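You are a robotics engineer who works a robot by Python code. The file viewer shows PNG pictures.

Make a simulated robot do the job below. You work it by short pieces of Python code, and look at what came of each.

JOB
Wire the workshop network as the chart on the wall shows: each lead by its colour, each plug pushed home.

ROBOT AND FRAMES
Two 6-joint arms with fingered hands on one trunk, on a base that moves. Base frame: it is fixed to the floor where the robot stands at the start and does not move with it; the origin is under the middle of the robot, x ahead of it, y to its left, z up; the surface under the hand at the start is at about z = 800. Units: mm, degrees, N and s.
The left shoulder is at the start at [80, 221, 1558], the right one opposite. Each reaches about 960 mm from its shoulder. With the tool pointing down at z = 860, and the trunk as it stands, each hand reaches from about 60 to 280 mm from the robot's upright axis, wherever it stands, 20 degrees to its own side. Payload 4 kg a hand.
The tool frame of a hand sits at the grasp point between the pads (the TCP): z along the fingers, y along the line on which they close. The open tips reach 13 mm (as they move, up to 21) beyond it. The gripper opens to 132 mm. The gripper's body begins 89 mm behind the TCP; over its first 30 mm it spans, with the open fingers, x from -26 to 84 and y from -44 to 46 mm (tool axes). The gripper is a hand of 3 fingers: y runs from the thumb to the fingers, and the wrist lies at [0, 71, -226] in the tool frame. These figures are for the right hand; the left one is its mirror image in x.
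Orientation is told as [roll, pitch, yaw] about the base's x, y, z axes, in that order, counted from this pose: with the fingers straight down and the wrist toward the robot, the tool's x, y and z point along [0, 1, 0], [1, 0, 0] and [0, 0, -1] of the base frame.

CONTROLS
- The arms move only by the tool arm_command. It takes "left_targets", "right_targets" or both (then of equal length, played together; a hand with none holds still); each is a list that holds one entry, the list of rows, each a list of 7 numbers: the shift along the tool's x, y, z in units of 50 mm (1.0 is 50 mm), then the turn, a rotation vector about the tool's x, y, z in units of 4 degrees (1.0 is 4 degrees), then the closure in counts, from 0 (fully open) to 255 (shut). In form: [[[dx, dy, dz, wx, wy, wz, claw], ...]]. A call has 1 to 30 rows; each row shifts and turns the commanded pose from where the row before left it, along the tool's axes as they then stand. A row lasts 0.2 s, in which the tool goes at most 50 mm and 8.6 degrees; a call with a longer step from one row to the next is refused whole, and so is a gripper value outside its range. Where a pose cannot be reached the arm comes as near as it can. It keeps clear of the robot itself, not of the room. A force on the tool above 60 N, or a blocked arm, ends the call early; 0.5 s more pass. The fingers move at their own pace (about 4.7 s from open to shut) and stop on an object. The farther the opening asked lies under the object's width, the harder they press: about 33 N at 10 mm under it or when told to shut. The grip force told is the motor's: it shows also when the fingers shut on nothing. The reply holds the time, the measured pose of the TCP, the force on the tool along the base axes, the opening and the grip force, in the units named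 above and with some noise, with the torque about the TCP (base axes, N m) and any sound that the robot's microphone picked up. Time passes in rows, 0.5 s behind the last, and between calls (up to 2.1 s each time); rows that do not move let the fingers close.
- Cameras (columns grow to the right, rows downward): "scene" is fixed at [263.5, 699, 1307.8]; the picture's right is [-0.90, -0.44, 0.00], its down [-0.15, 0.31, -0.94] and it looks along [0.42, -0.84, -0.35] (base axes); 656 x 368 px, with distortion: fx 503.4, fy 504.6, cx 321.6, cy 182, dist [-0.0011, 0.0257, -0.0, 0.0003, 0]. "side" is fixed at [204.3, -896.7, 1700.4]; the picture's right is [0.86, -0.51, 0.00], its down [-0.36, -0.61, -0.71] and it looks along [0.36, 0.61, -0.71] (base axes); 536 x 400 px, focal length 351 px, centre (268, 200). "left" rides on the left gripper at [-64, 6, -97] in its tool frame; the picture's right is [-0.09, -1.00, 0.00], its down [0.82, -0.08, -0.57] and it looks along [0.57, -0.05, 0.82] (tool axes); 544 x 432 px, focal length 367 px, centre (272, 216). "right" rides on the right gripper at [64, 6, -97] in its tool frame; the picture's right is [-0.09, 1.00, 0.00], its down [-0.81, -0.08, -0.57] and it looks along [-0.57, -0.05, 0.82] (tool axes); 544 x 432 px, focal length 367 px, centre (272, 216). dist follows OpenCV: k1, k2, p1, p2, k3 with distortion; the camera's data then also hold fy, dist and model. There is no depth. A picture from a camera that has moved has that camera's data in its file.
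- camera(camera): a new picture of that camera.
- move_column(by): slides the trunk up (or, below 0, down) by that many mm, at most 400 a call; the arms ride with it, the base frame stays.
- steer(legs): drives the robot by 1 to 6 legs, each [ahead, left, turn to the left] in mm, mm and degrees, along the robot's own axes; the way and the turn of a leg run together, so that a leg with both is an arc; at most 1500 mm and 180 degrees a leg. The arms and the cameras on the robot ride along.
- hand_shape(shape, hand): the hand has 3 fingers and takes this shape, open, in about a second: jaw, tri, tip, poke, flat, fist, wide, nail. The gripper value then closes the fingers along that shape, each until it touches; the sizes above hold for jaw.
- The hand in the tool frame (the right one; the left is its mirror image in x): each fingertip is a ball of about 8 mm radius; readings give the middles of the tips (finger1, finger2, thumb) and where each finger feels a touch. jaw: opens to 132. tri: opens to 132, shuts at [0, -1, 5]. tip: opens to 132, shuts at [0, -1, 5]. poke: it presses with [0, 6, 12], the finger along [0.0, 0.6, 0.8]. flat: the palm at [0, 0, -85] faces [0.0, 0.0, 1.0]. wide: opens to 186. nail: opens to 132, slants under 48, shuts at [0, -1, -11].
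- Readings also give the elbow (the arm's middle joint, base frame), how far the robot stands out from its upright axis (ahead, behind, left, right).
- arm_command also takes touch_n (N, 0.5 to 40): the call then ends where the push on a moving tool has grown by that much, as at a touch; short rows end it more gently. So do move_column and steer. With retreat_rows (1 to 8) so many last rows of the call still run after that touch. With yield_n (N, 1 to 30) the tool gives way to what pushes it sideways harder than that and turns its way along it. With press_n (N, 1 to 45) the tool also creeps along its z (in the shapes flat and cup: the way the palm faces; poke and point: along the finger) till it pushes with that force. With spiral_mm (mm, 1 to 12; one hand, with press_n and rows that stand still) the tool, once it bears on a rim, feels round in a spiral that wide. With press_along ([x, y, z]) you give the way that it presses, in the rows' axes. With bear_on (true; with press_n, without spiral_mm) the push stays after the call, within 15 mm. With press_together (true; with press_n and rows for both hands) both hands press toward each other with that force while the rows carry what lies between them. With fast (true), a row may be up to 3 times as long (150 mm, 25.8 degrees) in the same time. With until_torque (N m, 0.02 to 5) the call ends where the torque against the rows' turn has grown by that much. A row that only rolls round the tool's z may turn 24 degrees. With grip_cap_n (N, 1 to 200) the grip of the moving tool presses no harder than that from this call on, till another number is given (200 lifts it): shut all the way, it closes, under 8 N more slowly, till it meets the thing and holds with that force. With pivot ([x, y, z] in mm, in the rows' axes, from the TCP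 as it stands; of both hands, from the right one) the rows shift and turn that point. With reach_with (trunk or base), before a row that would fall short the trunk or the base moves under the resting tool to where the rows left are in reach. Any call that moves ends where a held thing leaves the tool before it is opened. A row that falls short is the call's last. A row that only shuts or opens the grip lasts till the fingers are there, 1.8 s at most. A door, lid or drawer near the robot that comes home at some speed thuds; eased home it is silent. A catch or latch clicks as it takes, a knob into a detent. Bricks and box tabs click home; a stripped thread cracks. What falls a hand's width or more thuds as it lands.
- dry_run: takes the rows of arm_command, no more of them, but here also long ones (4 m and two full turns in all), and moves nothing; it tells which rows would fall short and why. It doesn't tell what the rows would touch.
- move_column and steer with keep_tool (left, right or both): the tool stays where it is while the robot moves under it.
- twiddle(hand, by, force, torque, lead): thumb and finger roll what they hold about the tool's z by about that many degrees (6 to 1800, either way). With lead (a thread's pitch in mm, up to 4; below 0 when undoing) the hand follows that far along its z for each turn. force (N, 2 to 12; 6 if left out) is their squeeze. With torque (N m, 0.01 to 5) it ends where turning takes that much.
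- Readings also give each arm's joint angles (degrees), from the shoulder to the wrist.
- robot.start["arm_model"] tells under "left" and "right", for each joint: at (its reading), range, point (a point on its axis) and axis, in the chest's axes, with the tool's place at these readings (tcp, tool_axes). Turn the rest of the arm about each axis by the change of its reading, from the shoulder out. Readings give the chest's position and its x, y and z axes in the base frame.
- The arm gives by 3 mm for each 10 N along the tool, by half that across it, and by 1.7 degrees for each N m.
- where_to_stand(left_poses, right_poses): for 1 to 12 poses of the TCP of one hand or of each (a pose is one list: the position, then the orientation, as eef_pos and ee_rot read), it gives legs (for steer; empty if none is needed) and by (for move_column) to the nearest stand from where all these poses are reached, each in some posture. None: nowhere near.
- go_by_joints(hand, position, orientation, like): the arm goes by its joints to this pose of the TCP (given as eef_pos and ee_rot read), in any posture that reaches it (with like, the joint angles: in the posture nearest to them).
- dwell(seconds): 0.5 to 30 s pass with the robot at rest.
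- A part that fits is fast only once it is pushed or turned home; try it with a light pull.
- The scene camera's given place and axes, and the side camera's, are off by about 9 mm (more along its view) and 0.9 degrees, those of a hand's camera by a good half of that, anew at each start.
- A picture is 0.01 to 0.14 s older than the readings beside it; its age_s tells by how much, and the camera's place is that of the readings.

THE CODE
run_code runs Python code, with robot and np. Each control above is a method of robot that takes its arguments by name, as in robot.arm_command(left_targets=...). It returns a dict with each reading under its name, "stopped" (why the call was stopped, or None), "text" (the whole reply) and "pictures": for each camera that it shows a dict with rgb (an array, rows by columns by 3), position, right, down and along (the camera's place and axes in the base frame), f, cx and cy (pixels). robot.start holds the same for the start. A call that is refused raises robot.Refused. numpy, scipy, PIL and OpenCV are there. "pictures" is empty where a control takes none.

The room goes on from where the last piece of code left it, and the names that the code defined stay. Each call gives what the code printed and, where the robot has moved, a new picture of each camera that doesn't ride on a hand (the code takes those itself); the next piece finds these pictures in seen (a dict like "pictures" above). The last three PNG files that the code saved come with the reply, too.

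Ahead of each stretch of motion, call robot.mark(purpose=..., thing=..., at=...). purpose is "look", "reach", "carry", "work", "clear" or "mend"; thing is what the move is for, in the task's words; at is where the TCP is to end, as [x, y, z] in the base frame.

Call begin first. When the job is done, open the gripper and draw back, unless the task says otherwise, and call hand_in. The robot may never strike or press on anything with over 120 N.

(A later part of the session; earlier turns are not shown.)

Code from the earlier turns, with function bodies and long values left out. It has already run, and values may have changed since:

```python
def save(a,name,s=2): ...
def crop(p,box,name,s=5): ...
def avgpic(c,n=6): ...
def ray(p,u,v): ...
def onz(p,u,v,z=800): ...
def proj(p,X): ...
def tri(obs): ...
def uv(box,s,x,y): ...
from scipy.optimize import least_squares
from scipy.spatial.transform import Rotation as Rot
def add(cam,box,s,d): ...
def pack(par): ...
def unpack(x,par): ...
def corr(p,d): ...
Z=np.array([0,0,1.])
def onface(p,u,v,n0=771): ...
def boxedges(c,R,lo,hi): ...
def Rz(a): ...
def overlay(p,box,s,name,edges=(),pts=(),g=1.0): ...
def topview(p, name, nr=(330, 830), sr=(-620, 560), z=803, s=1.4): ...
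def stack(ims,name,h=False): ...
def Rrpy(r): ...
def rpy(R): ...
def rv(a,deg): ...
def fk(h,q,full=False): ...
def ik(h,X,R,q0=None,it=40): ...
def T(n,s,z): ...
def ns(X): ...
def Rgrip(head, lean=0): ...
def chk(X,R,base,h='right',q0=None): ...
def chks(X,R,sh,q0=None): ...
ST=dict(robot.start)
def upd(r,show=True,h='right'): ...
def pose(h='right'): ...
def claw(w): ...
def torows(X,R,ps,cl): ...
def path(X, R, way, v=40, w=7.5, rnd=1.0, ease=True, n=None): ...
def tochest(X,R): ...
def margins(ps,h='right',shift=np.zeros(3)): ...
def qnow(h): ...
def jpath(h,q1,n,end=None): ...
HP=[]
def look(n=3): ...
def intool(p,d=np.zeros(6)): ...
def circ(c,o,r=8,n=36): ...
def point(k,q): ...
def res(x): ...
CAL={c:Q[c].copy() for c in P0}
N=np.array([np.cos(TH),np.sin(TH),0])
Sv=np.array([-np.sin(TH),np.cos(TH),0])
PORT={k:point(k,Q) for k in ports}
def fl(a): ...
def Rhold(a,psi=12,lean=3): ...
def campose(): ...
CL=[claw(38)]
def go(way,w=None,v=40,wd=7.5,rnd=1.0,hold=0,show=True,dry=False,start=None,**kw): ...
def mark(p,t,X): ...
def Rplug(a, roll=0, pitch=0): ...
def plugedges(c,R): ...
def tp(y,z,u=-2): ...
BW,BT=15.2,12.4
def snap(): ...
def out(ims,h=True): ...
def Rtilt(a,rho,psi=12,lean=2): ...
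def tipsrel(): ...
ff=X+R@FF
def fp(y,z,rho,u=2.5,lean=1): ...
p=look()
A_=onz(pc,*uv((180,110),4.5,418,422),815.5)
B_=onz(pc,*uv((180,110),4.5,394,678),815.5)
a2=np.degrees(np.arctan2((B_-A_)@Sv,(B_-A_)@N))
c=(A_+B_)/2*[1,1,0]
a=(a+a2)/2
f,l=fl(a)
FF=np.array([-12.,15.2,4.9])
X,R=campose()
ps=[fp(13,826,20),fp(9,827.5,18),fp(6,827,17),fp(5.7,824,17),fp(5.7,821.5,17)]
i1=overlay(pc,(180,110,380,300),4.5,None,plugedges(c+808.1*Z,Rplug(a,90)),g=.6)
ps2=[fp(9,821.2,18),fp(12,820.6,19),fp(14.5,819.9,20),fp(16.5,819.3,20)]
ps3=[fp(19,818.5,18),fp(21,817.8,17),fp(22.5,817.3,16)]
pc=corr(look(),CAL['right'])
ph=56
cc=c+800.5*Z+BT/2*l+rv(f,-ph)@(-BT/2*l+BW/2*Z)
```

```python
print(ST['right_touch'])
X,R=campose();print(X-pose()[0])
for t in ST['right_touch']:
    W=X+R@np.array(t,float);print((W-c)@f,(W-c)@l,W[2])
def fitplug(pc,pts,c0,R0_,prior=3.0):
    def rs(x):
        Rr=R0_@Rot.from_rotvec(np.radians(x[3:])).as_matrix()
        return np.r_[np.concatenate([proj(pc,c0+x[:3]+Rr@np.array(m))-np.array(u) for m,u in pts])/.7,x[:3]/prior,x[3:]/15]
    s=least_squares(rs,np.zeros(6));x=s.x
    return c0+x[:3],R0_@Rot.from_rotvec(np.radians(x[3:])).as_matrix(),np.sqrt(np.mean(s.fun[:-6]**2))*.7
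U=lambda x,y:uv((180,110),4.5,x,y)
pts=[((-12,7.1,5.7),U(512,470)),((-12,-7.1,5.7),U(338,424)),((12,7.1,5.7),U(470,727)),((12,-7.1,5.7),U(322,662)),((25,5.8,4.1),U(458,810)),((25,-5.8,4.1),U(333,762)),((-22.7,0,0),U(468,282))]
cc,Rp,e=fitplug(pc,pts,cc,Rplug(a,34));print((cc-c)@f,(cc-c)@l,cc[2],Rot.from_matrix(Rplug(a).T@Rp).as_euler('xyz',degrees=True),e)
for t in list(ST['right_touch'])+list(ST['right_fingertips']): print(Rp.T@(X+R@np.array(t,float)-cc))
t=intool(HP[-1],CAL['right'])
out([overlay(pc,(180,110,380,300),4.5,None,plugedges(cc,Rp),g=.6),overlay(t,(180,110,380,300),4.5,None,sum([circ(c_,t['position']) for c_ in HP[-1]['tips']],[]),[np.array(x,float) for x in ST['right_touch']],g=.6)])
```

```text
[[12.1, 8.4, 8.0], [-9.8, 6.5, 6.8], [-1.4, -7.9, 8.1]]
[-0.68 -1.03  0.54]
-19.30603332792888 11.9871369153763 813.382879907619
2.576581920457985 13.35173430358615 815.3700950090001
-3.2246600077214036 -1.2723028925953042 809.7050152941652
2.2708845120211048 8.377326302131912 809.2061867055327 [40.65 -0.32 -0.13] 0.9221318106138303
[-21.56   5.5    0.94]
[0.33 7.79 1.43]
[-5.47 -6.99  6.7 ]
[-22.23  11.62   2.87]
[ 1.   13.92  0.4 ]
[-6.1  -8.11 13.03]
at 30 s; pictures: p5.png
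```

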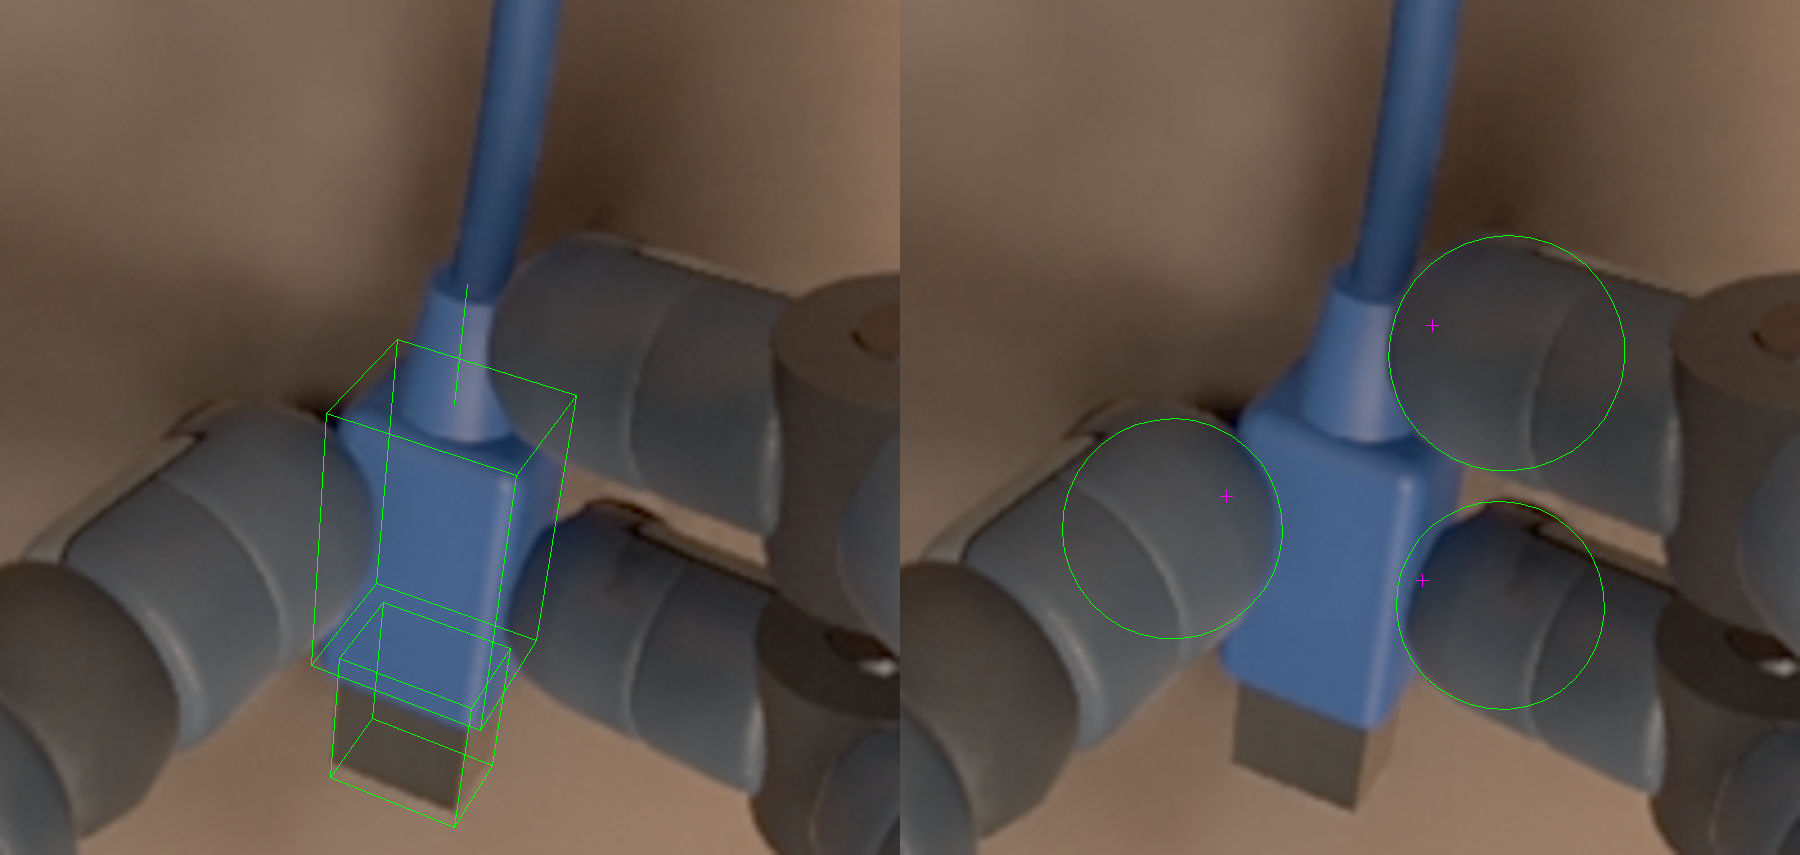

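```python
ps4=[fp(22,816.3,13.5),fp(22.5,815,10.5),fp(23.7,813.6,8)]
CL[0]=claw(13.5)
upd(robot.arm_command(right_targets=[torows(*ps3[-1],ps4,CL[0])]));tipsrel()
pc=corr(look(),CAL['right'])
ph=68;cc=c+800*Z+BT/2*l+2*f+rv(f,-ph)@(-BT/2*l+BW/2*Z)
out([overlay(pc,(180,110,380,300),4.5,None,plugedges(cc,Rplug(a,90-ph)),g=.6),overlay(avgpic('scene',4),(315,265,385,335),12,None,g=.7)])
```

```text
t 32.1 stop None | nsz [549.85 152.87 817.3 ] head -110.8 rpy [-2.2, -8.3, -36.1] F(nsz) [ 1.15 -1.13  3.7 ] w 15.1 g 5.5
    right_touch: [[11.8, 8.4, 7.2], [-10.1, 7.6, 6.6], [-0.7, -5.7, 4.5]] | right joints allow a turn about the tool's z of: [100.0, -230.0]
tips u,l,z [[-21.5, 16.1, 814.3], [1.7, 20.9, 814.7], [-5.3, -7.3, 811.5]] [[11.5, 13.6, 4.1], [-12.2, 14.3, 4.8], [-0.5, -12.4, 3.7]]
at 32 s; pictures: scene, side, p6.png
```

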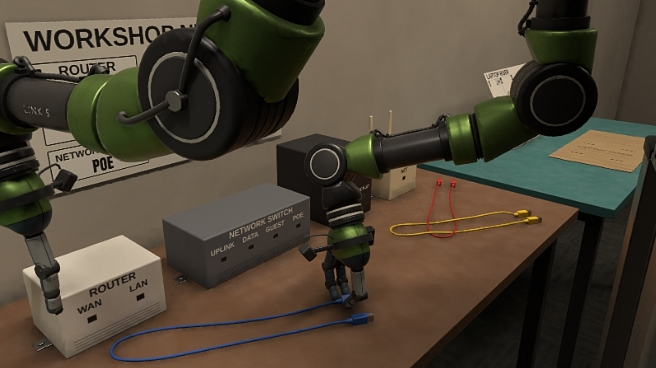

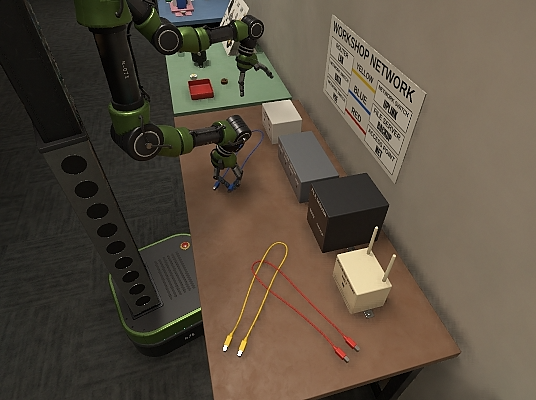

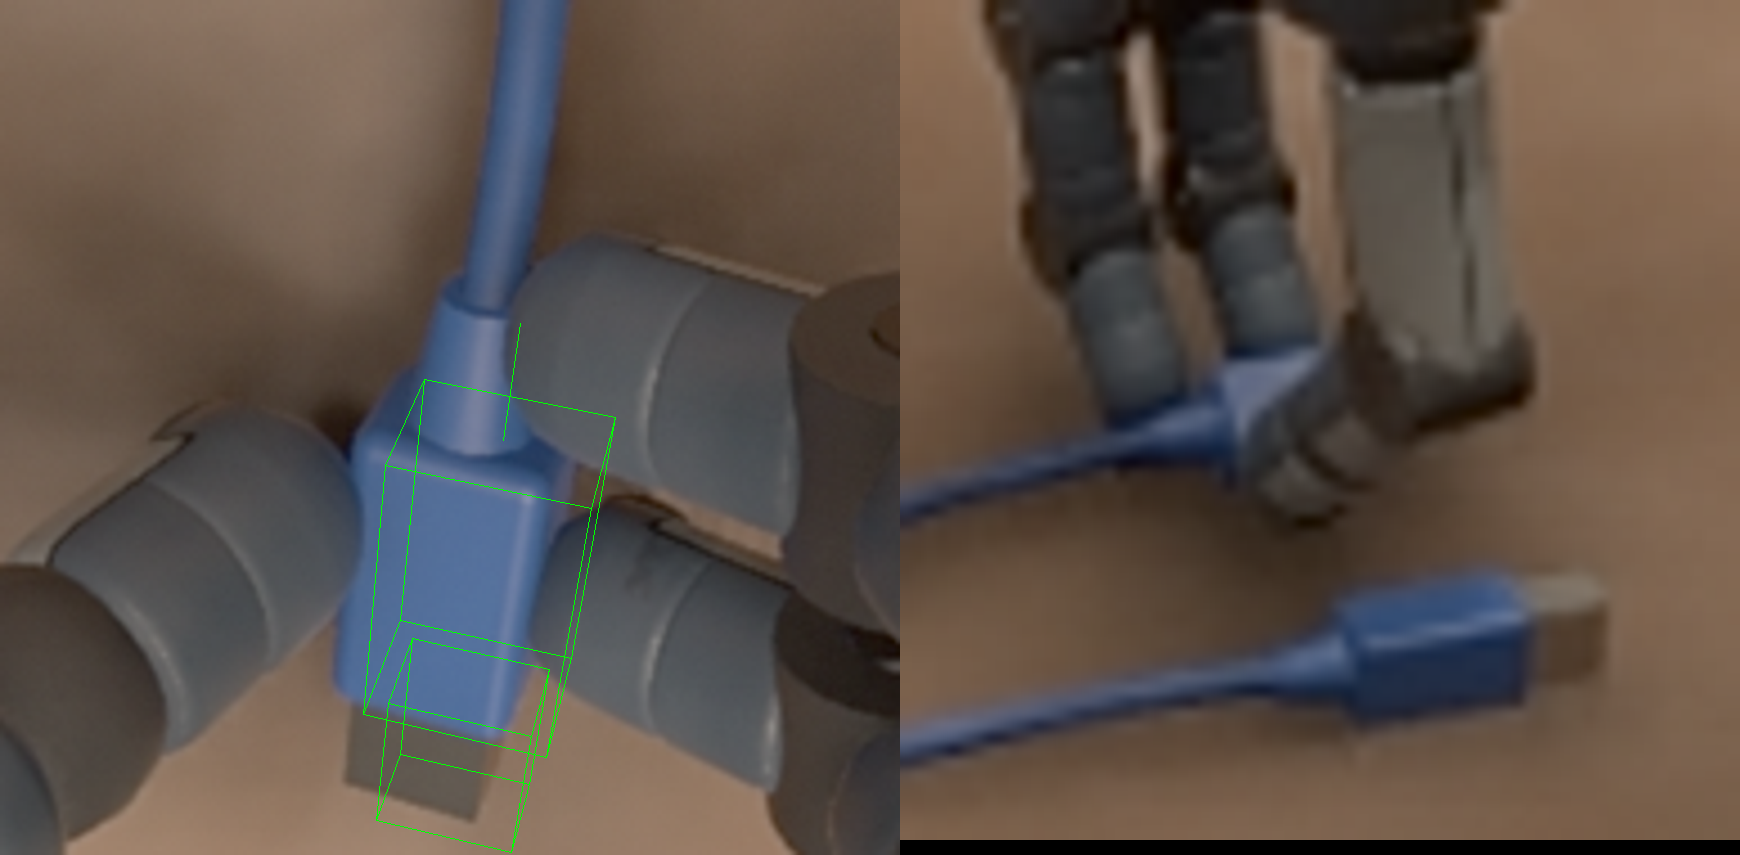

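```python
ps5=[fp(24.2,811.5,5),fp(24.7,809.3,2),fp(25,807.3,-1)]
upd(robot.arm_command(right_targets=[torows(*ps4[-1],ps5,CL[0])],grip_cap_n=4));tipsrel()
pc=corr(look(),CAL['right'])
cc=c+806.2*Z+9*l+1*f
out([overlay(pc,(180,110,380,300),4.5,None,plugedges(cc,Rplug(a,0)),g=.6),overlay(avgpic('scene',4),(315,265,385,335),12,None,g=.7)])
```

```text
t 33.4 stop None | nsz [552.93 151.86 813.4 ] head -110.5 rpy [-0.5, 0.9, -36.1] F(nsz) [ 1.29 -0.16  5.5 ] w 14.6 g 3.6
    right_touch: [[13.8, 11.3, 12.1], [-8.7, 10.5, 10.1], [-0.8, -7.4, 2.8]] | right joints allow a turn about the tool's z of: [120.0, -220.0]
tips u,l,z [[-20.9, 17.8, 808.5], [2.3, 23.0, 809.3], [-4.4, -7.4, 811.7]] [[11.6, 13.1, 5.4], [-12.2, 14.3, 4.8], [-0.4, -14.6, 2.8]]
at 33 s; pictures: scene, side, p7.png
```

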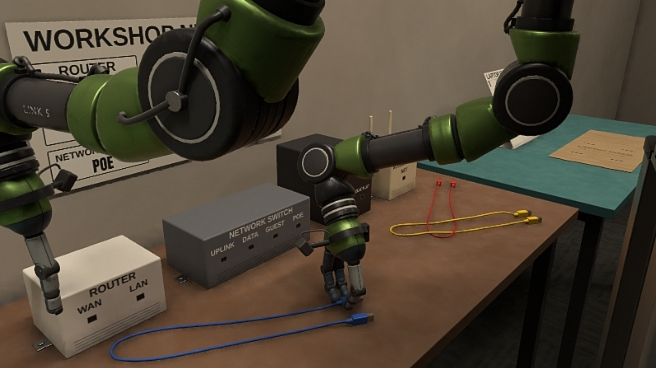

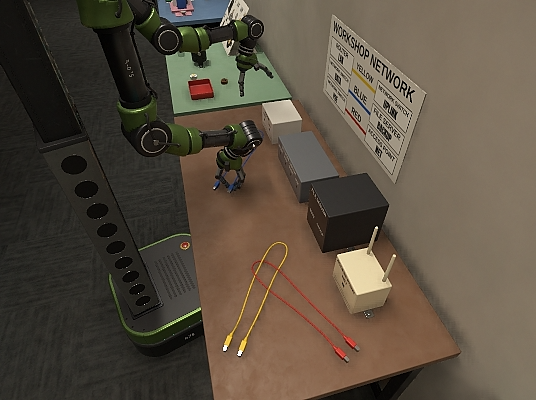

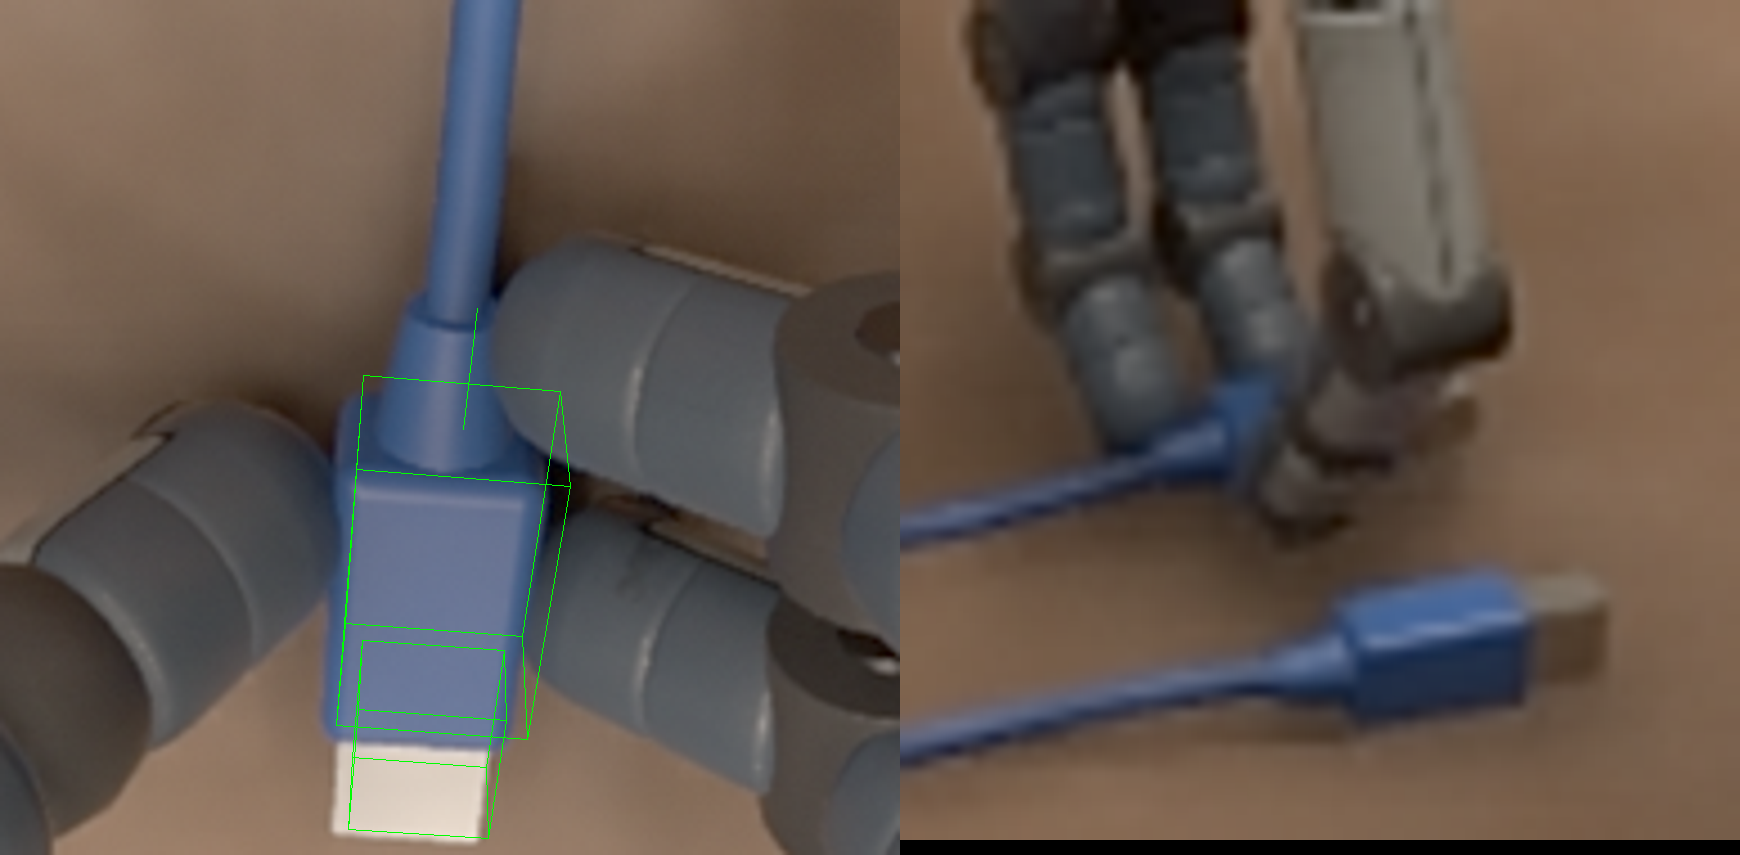

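```python
ps6=[fp(25,806.8,1.5),fp(25,806.3,4)]
upd(robot.arm_command(right_targets=[torows(*ps5[-1],ps6,CL[0])]));tipsrel()
i1=overlay(look(),(180,110,380,310),4,None,g=.6)
CL[0]=claw(8)
upd(robot.arm_command(right_targets=[torows(*ps6[-1],[ps6[-1]]*2,CL[0])],grip_cap_n=20));tipsrel()
out([i1,overlay(look(),(180,110,380,310),4,None,g=.6)])
```

```text
t 34.3 stop None | nsz [551.23 152.73 813.2 ] head -110.6 rpy [-1.3, -3.6, -36.1] F(nsz) [-2.69 -0.02 12.  ] w 13.4 g 2.2
    right_touch: [[10.4, 8.1, 7.4], [-9.6, 7.9, 5.1], [3.8, -13.2, 12.1]] | right joints allow a turn about the tool's z of: [110.0, -230.0]
tips u,l,z [[-21.9, 18.6, 808.3], [1.8, 22.6, 809.2], [-5.9, -7.3, 809.0]] [[11.6, 15.3, 5.6], [-12.4, 15.2, 5.3], [0.3, -12.9, 3.4]]
t 35.3 stop None | nsz [552.27 153.13 812.9 ] head -110.6 rpy [-1.3, -3.8, -36.1] F(nsz) [-1.9   1.23  7.2 ] w 14.2 g 20.1
    right_mean force: [-2.03, 1.42, 9.54] | right_touch: [[11.3, 6.4, 5.9], [-10.6, 8.4, 3.5], [-0.5, -7.0, 3.9]] | right joints allow a turn about the tool's z of: [110.0, -230.0]
tips u,l,z [[-21.0, 16.2, 809.4], [3.3, 21.6, 809.2], [-5.6, -5.4, 810.3]] [[12.2, 12.2, 4.6], [-12.7, 13.3, 5.4], [0.6, -11.6, 2.4]]
at 35 s; pictures: scene, side, p8.png
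```

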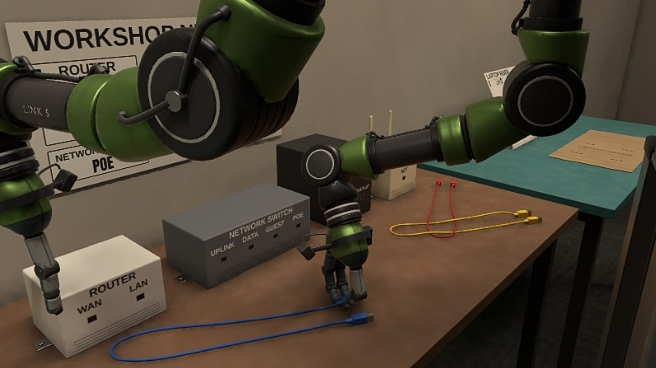

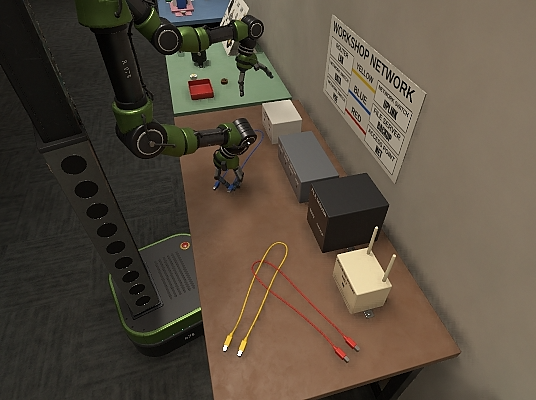

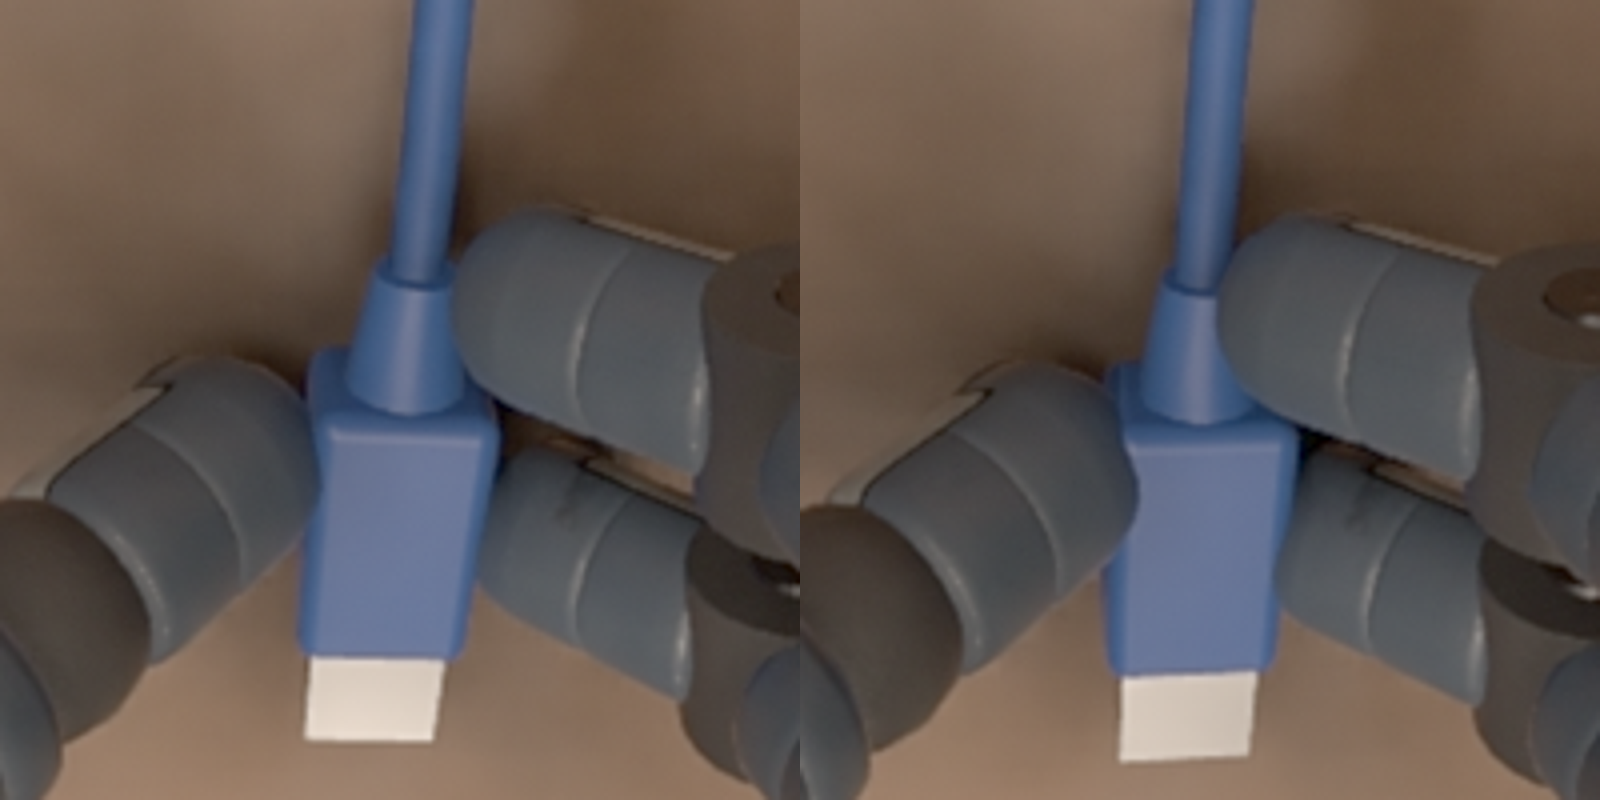

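```python
mark('carry','blue plug to NETWORK SWITCH DATA',PORT['DATA']-45*N+6*Z)
X,R=ps6[-1]
r=go([(X+10*Z,R,4),(X+30*Z,R,10)],start=ps6[-1],rnd=.5);tipsrel()
out([overlay(look(),(180,110,380,310),6,None,g=.6),overlay(avgpic('scene',4),(315,245,385,335),9,None,g=.7)])
```

```text
t 37.1 stop None | nsz [550.93 151.2  839.7 ] head -110.7 rpy [-1.3, -4.1, -36.2] F(nsz) [-0.1  -0.03  0.  ] w 12.6 g 15.4
    right_touch: [[9.2, 6.7, 10.7], [-10.7, 9.0, 4.3], [-1.0, -4.5, 2.7]] | right joints allow a turn about the tool's z of: [110.0, -40.0]
    rows 6 err(nsz) [-1.24  0.25 -0.14] rot [ 0.11 -0.49 -0.06]
tips u,l,z [[-19.0, 14.4, 836.2], [4.0, 23.3, 836.2], [-4.1, -2.2, 836.4]] [[11.8, 9.5, 3.9], [-12.3, 14.4, 4.9], [-0.1, -9.3, 2.7]]
at 37 s; pictures: scene, side, p9.png
```

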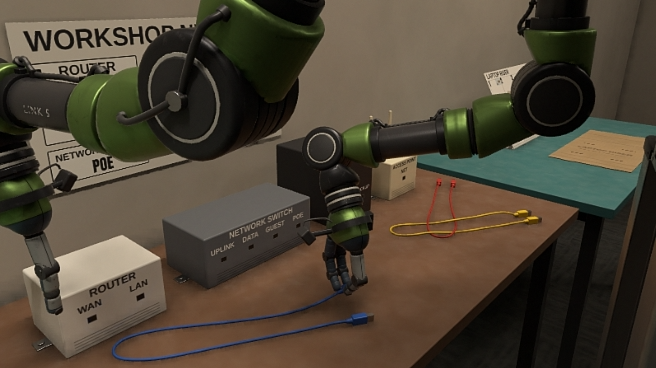

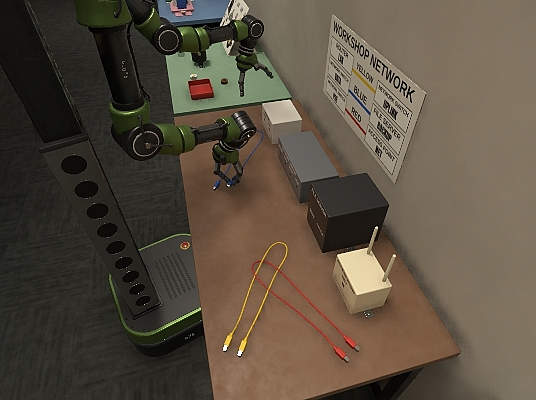

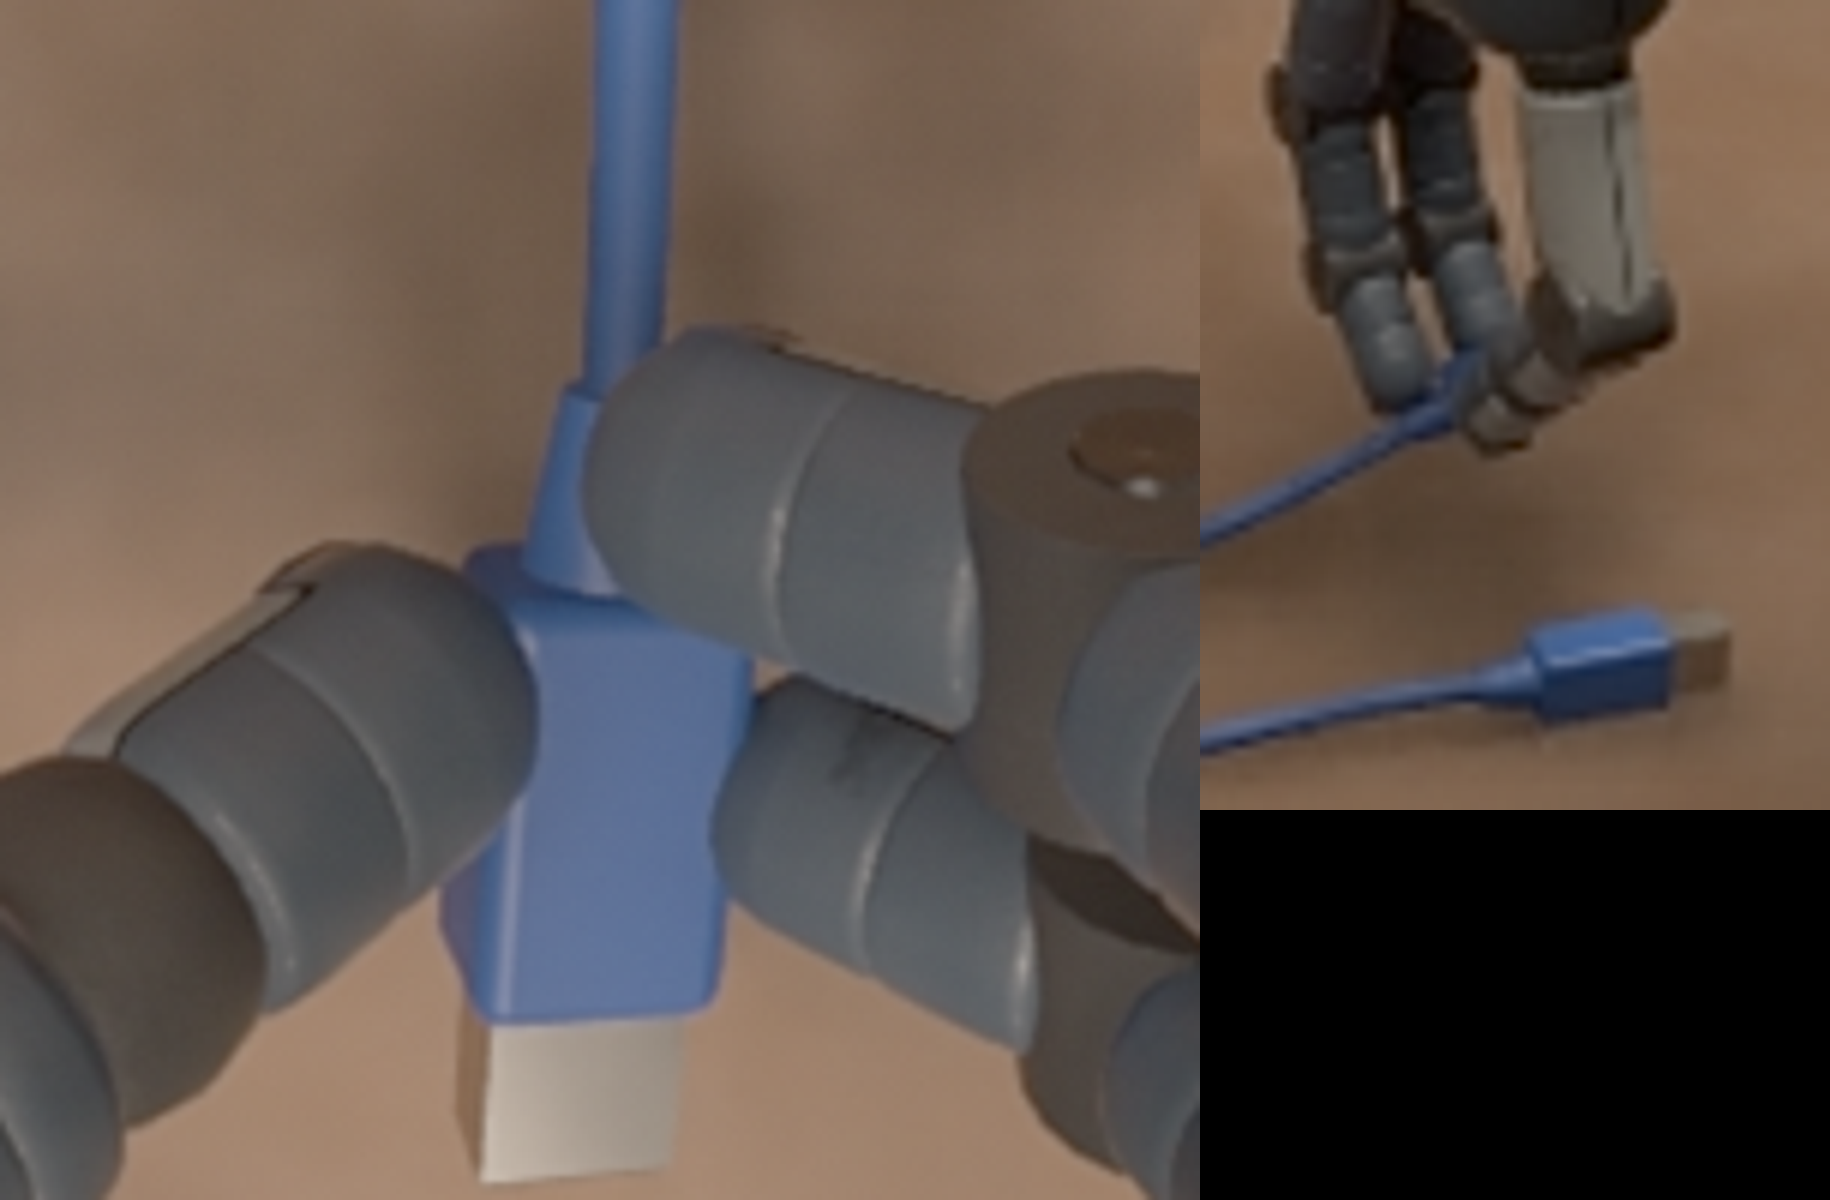

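```python
pc=corr(HP[-3],CAL['right']);U=lambda x,y:uv((180,110),4,x,y)
for nm,x,y,z in (('rl',333,434,812),('rr',488,436,812),('fl',305,654,812),('fr',460,656,812),('nl',305,739,810.3),('nr',435,742,810.3),('boot',418,270,806.2)):
    W=onz(pc,*U(x,y),z);print(nm,round((W-c)@f,1),round((W-c)@l,1))
def rel(R_,Rp):
    # hand angles that make this plug level and square to the wall
    Rh=Rplug(0)@Rp.T@R_
    return 'lean %.1f sideroll %.1f psi %.1f'%(np.degrees(np.arcsin(Rh[:,2]@N)),np.degrees(np.arcsin(Rh[:,2]@Sv)),np.degrees(np.arctan2(-Rh[:,0]@Sv,-Rh[:,0]@N)))
MP=dict(rl=(-11.7,-6.7,5.9),rr=(-11.7,6.7,5.9),fl=(11.9,-7,5.8),fr=(11.9,7,5.8),nl=(25,-5.85,4.1),nr=(25,5.85,4.1),nlb=(25,-5.85,-4.1),nrb=(25,5.85,-4.1),boot=(-22.5,0,0))
def inhand(p,box,s,d,pitch=0,roll=0,show=True):
    t=intool(p,CAL['right']);Rh=Rhold(0,10,0);R0_=Rh.T@Rplug(0,roll,pitch)
    cc,Rp,e=fitplug(t,[(MP[k],uv(box,s,*v)) for k,v in d.items()],np.array([-7,0,8.]),R0_,2.5)
    print('centre',cc,'tip',cc+Rp[:,0]*26.5,rel(np.eye(3),Rp),'e %.2f'%e)
    im=overlay(t,(180,110,380,320),4,None,plugedges(cc,Rp),g=.6)
    if show: out(im)
    return cc,Rp,im
o1=inhand(HP[-3],(180,110),4,dict(rl=(333,434),rr=(488,436),fl=(305,654),fr=(460,656),nl=(305,739),nr=(435,742),boot=(418,270)),show=False);print('true',rel(HP[-3]['R'],Rplug(a)))
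o2=inhand(HP[-1],(180,110),6,dict(rl=(530,637),fl=(495,1020),fr=(712,1005),nl=(482,1184),nr=(667,1166),nlb=(456,1115),boot=(618,385)),show=False)
out([o1[2],o2[2]])
for t in list(ST['right_touch'])+list(ST['right_fingertips']): print(o2[1].T@(np.array(t,float)-o2[0]))
```

```text
rl -11.2 1.2
rr -11.5 13.6
fl 13.0 0.4
fr 12.9 14.3
nl 25.8 1.2
nr 26.0 13.6
boot -23.1 7.2
centre [-7.72  0.19  6.42] tip [-33.81  -4.44   6.12] lean -0.6 sideroll 4.6 psi 10.1 e 0.92
true lean 0.7 sideroll 3.8 psi 10.0
centre [-7.88  0.44  4.96] tip [-33.41  -3.82  -0.72] lean -12.4 sideroll 16.6 psi 12.8 e 1.09
[-18.69   3.75  -0.71]
[1.49 8.42 2.94]
[-5.35 -6.76  1.57]
[-20.19   3.84   6.94]
[ 2.03 13.98  3.88]
[ -5.45 -11.43   0.16]
at 37 s; pictures: p10.png
```

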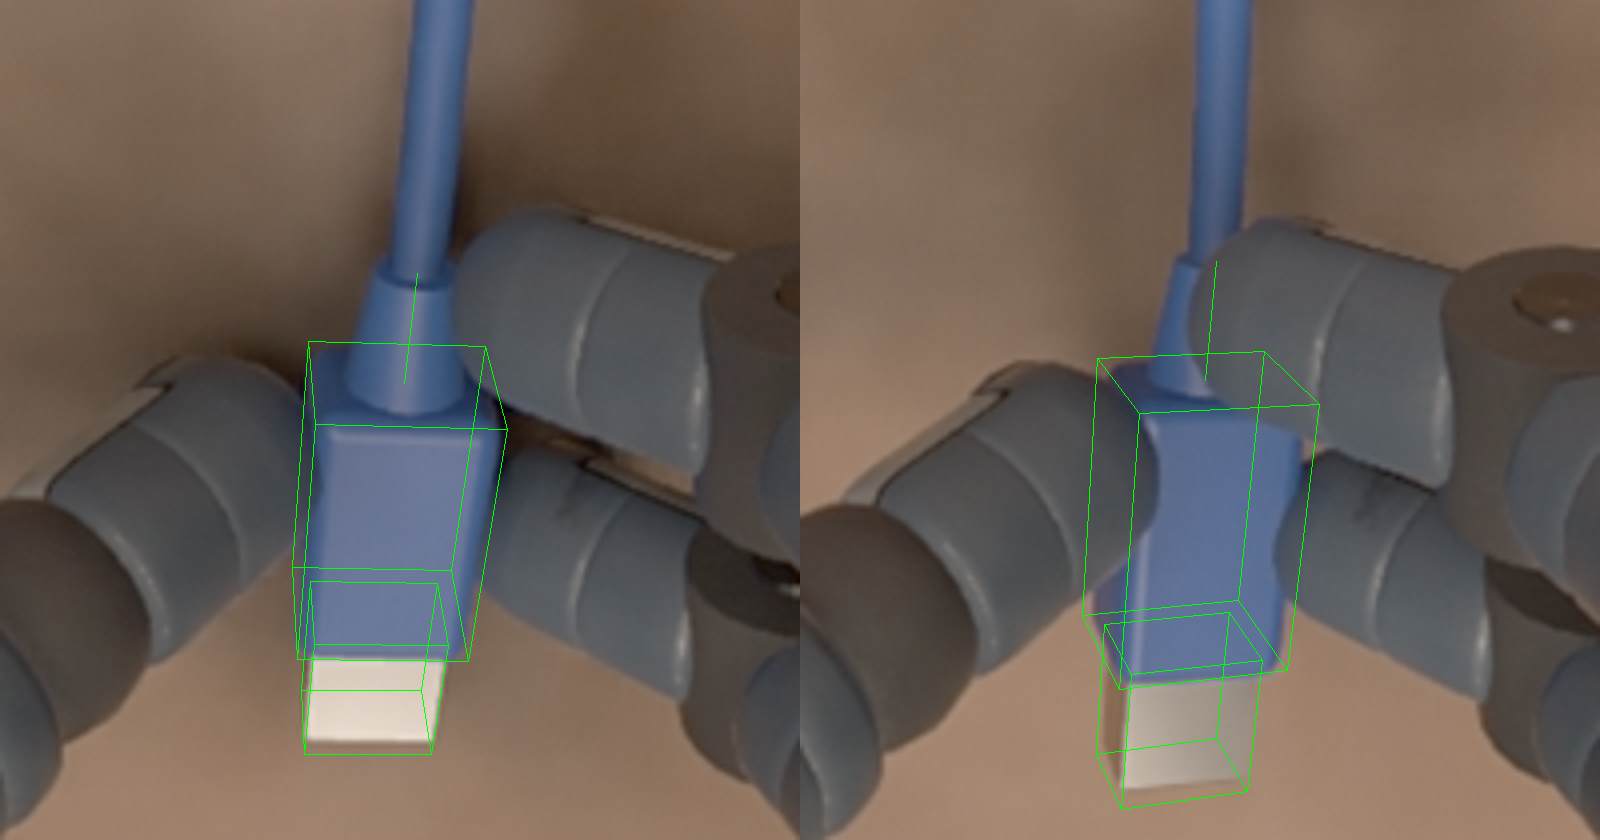

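```python
mark('mend','blue plug, level it in the pinch',ps6[-1][0])
X,R=ps6[-1];st=(X+30*Z,R)
ps7=[(X+22*Z,R),(X+13*Z,R),(X+7*Z,R),(X+4.5*Z,R),(X+2.5*Z,R),(X+1*Z,R),(X,R),(X,R)]
CL[0]=claw(13)
upd(robot.arm_command(right_targets=[torows(*st,ps7,[claw(8)]*3+[CL[0]]*5)],grip_cap_n=7));tipsrel()
out(overlay(look(),(180,110,380,310),5,None,g=.6))
```

```text
t 39.4 stop None | nsz [552.38 151.6  813.4 ] head -110.6 rpy [-1.2, -4.1, -36.1] F(nsz) [ 0.79 -1.34 10.3 ] w 13.6 g 0.1
    right_touch: [[10.3, 7.6, 8.8], [-10.4, 9.1, 5.5], [-1.5, -6.0, 2.6]] | right joints allow a turn about the tool's z of: [110.0, -230.0]
tips u,l,z [[-21.7, 13.8, 810.9], [1.7, 23.2, 808.7], [-5.9, -6.0, 811.2]] [[12.5, 9.7, 3.0], [-12.1, 14.8, 6.1], [0.3, -12.5, 1.4]]
at 39 s; pictures: scene, side, p11.png
```

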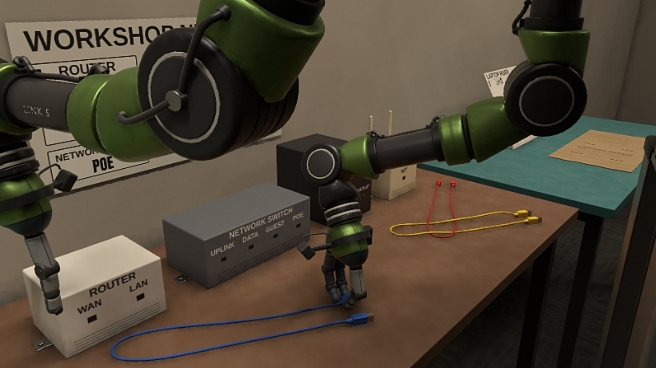

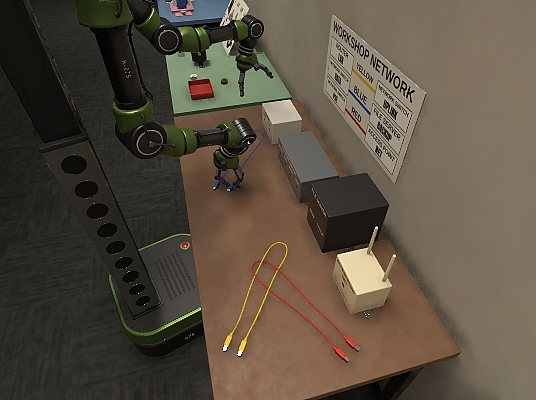

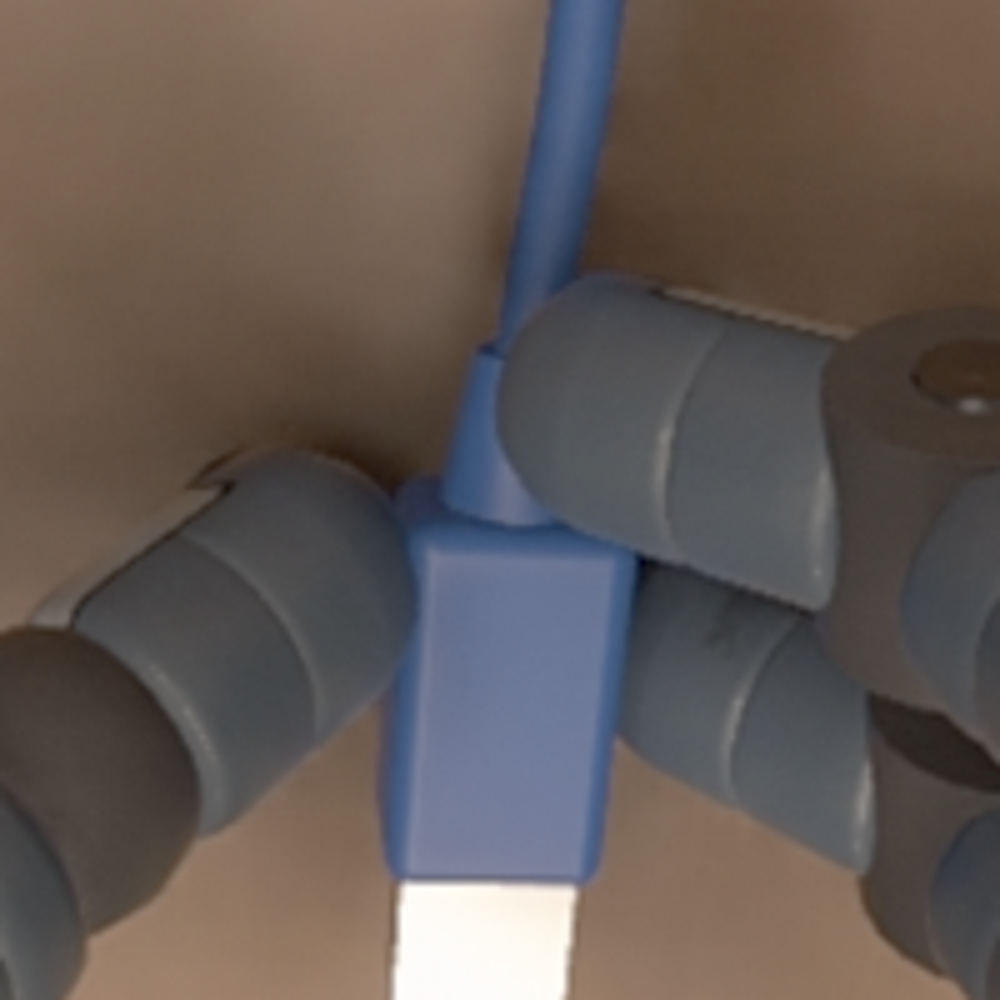

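```python
p=HP[-1];out([overlay(p,(180,130,380,330),5,None,g=.6),overlay(avgpic('scene',4),(315,265,385,335),10,None,g=.6)])
o2=inhand(p,(180,110),5,dict(rl=(428,555),rr=(620,562),fl=(400,878),fr=(592,878),nl=(394,1028),nr=(565,1026),boot=(530,340)),show=False)
X,R=campose();print((X+R@o2[0])[2])
for t in list(ST['right_touch'])+list(ST['right_fingertips']): print(o2[1].T@(np.array(t,float)-o2[0]))
```

```text
centre [-8.1   0.82  1.59] tip [-33.51  -3.37  -4.62] lean -13.6 sideroll 6.2 psi 11.1 e 1.47
812.0875682710342
[-20.41   3.94  -2.06]
[-0.02  8.93 -3.04]
[-5.49 -7.79 -0.58]
[-21.49   4.96   4.32]
[ 0.57 14.88 -3.14]
[ -5.9  -14.6    0.01]
at 39 s; pictures: p12.png
```

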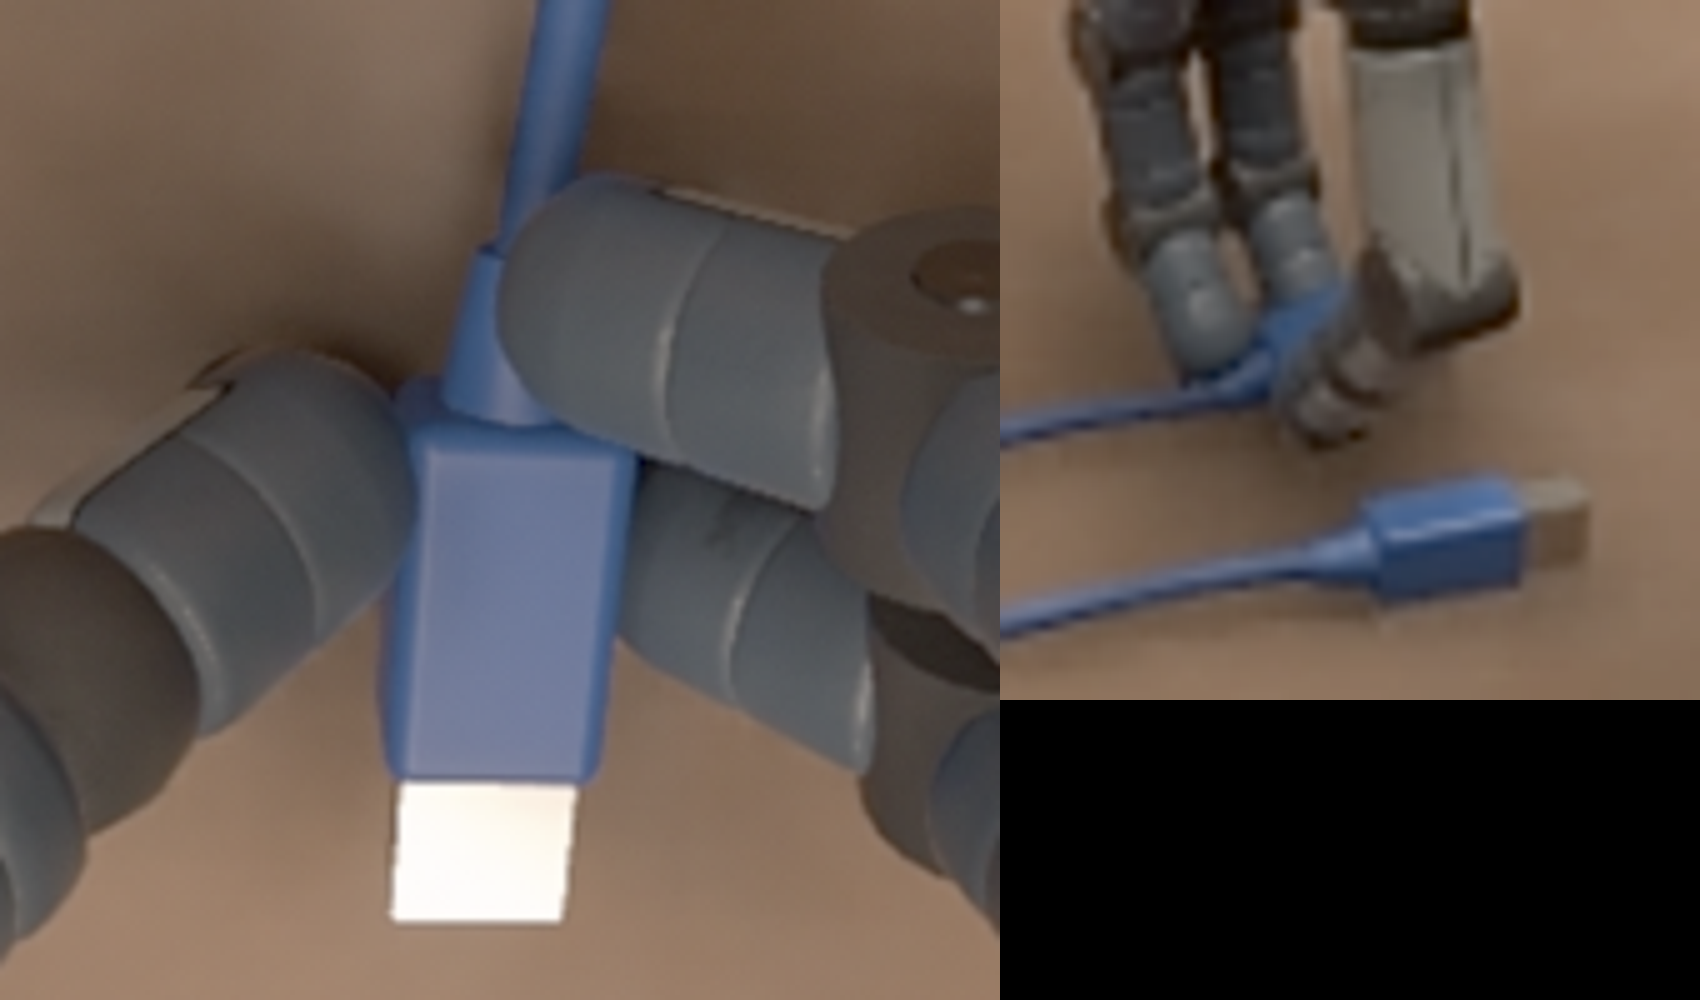

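```python
X,R=ps6[-1];st=(X,R)
ps8=[(X+2*Z,R),(X+3.8*Z,R)]
upd(robot.arm_command(right_targets=[torows(*st,ps8,CL[0])]));tipsrel()
out([overlay(look(),(180,130,380,330),5,None,g=.6),overlay(avgpic('scene',4),(315,265,385,335),10,None,g=.6)])
```

```text
t 40.4 stop None | nsz [551.09 152.49 815.5 ] head -110.6 rpy [-1.1, -4.0, -36.1] F(nsz) [0.77 2.08 3.6 ] w 11.5 g 0.0
    right_touch: [[10.1, 7.9, 8.4], [-10.0, 9.3, 5.3], [-0.5, -4.9, 3.3]] | right joints allow a turn about the tool's z of: [110.0, -230.0]
tips u,l,z [[-21.6, 13.7, 811.7], [2.6, 24.2, 810.8], [-5.5, -4.7, 811.8]] [[12.4, 9.9, 4.0], [-13.2, 16.0, 5.8], [-0.4, -10.9, 2.7]]
at 40 s; pictures: scene, side, p13.png
```

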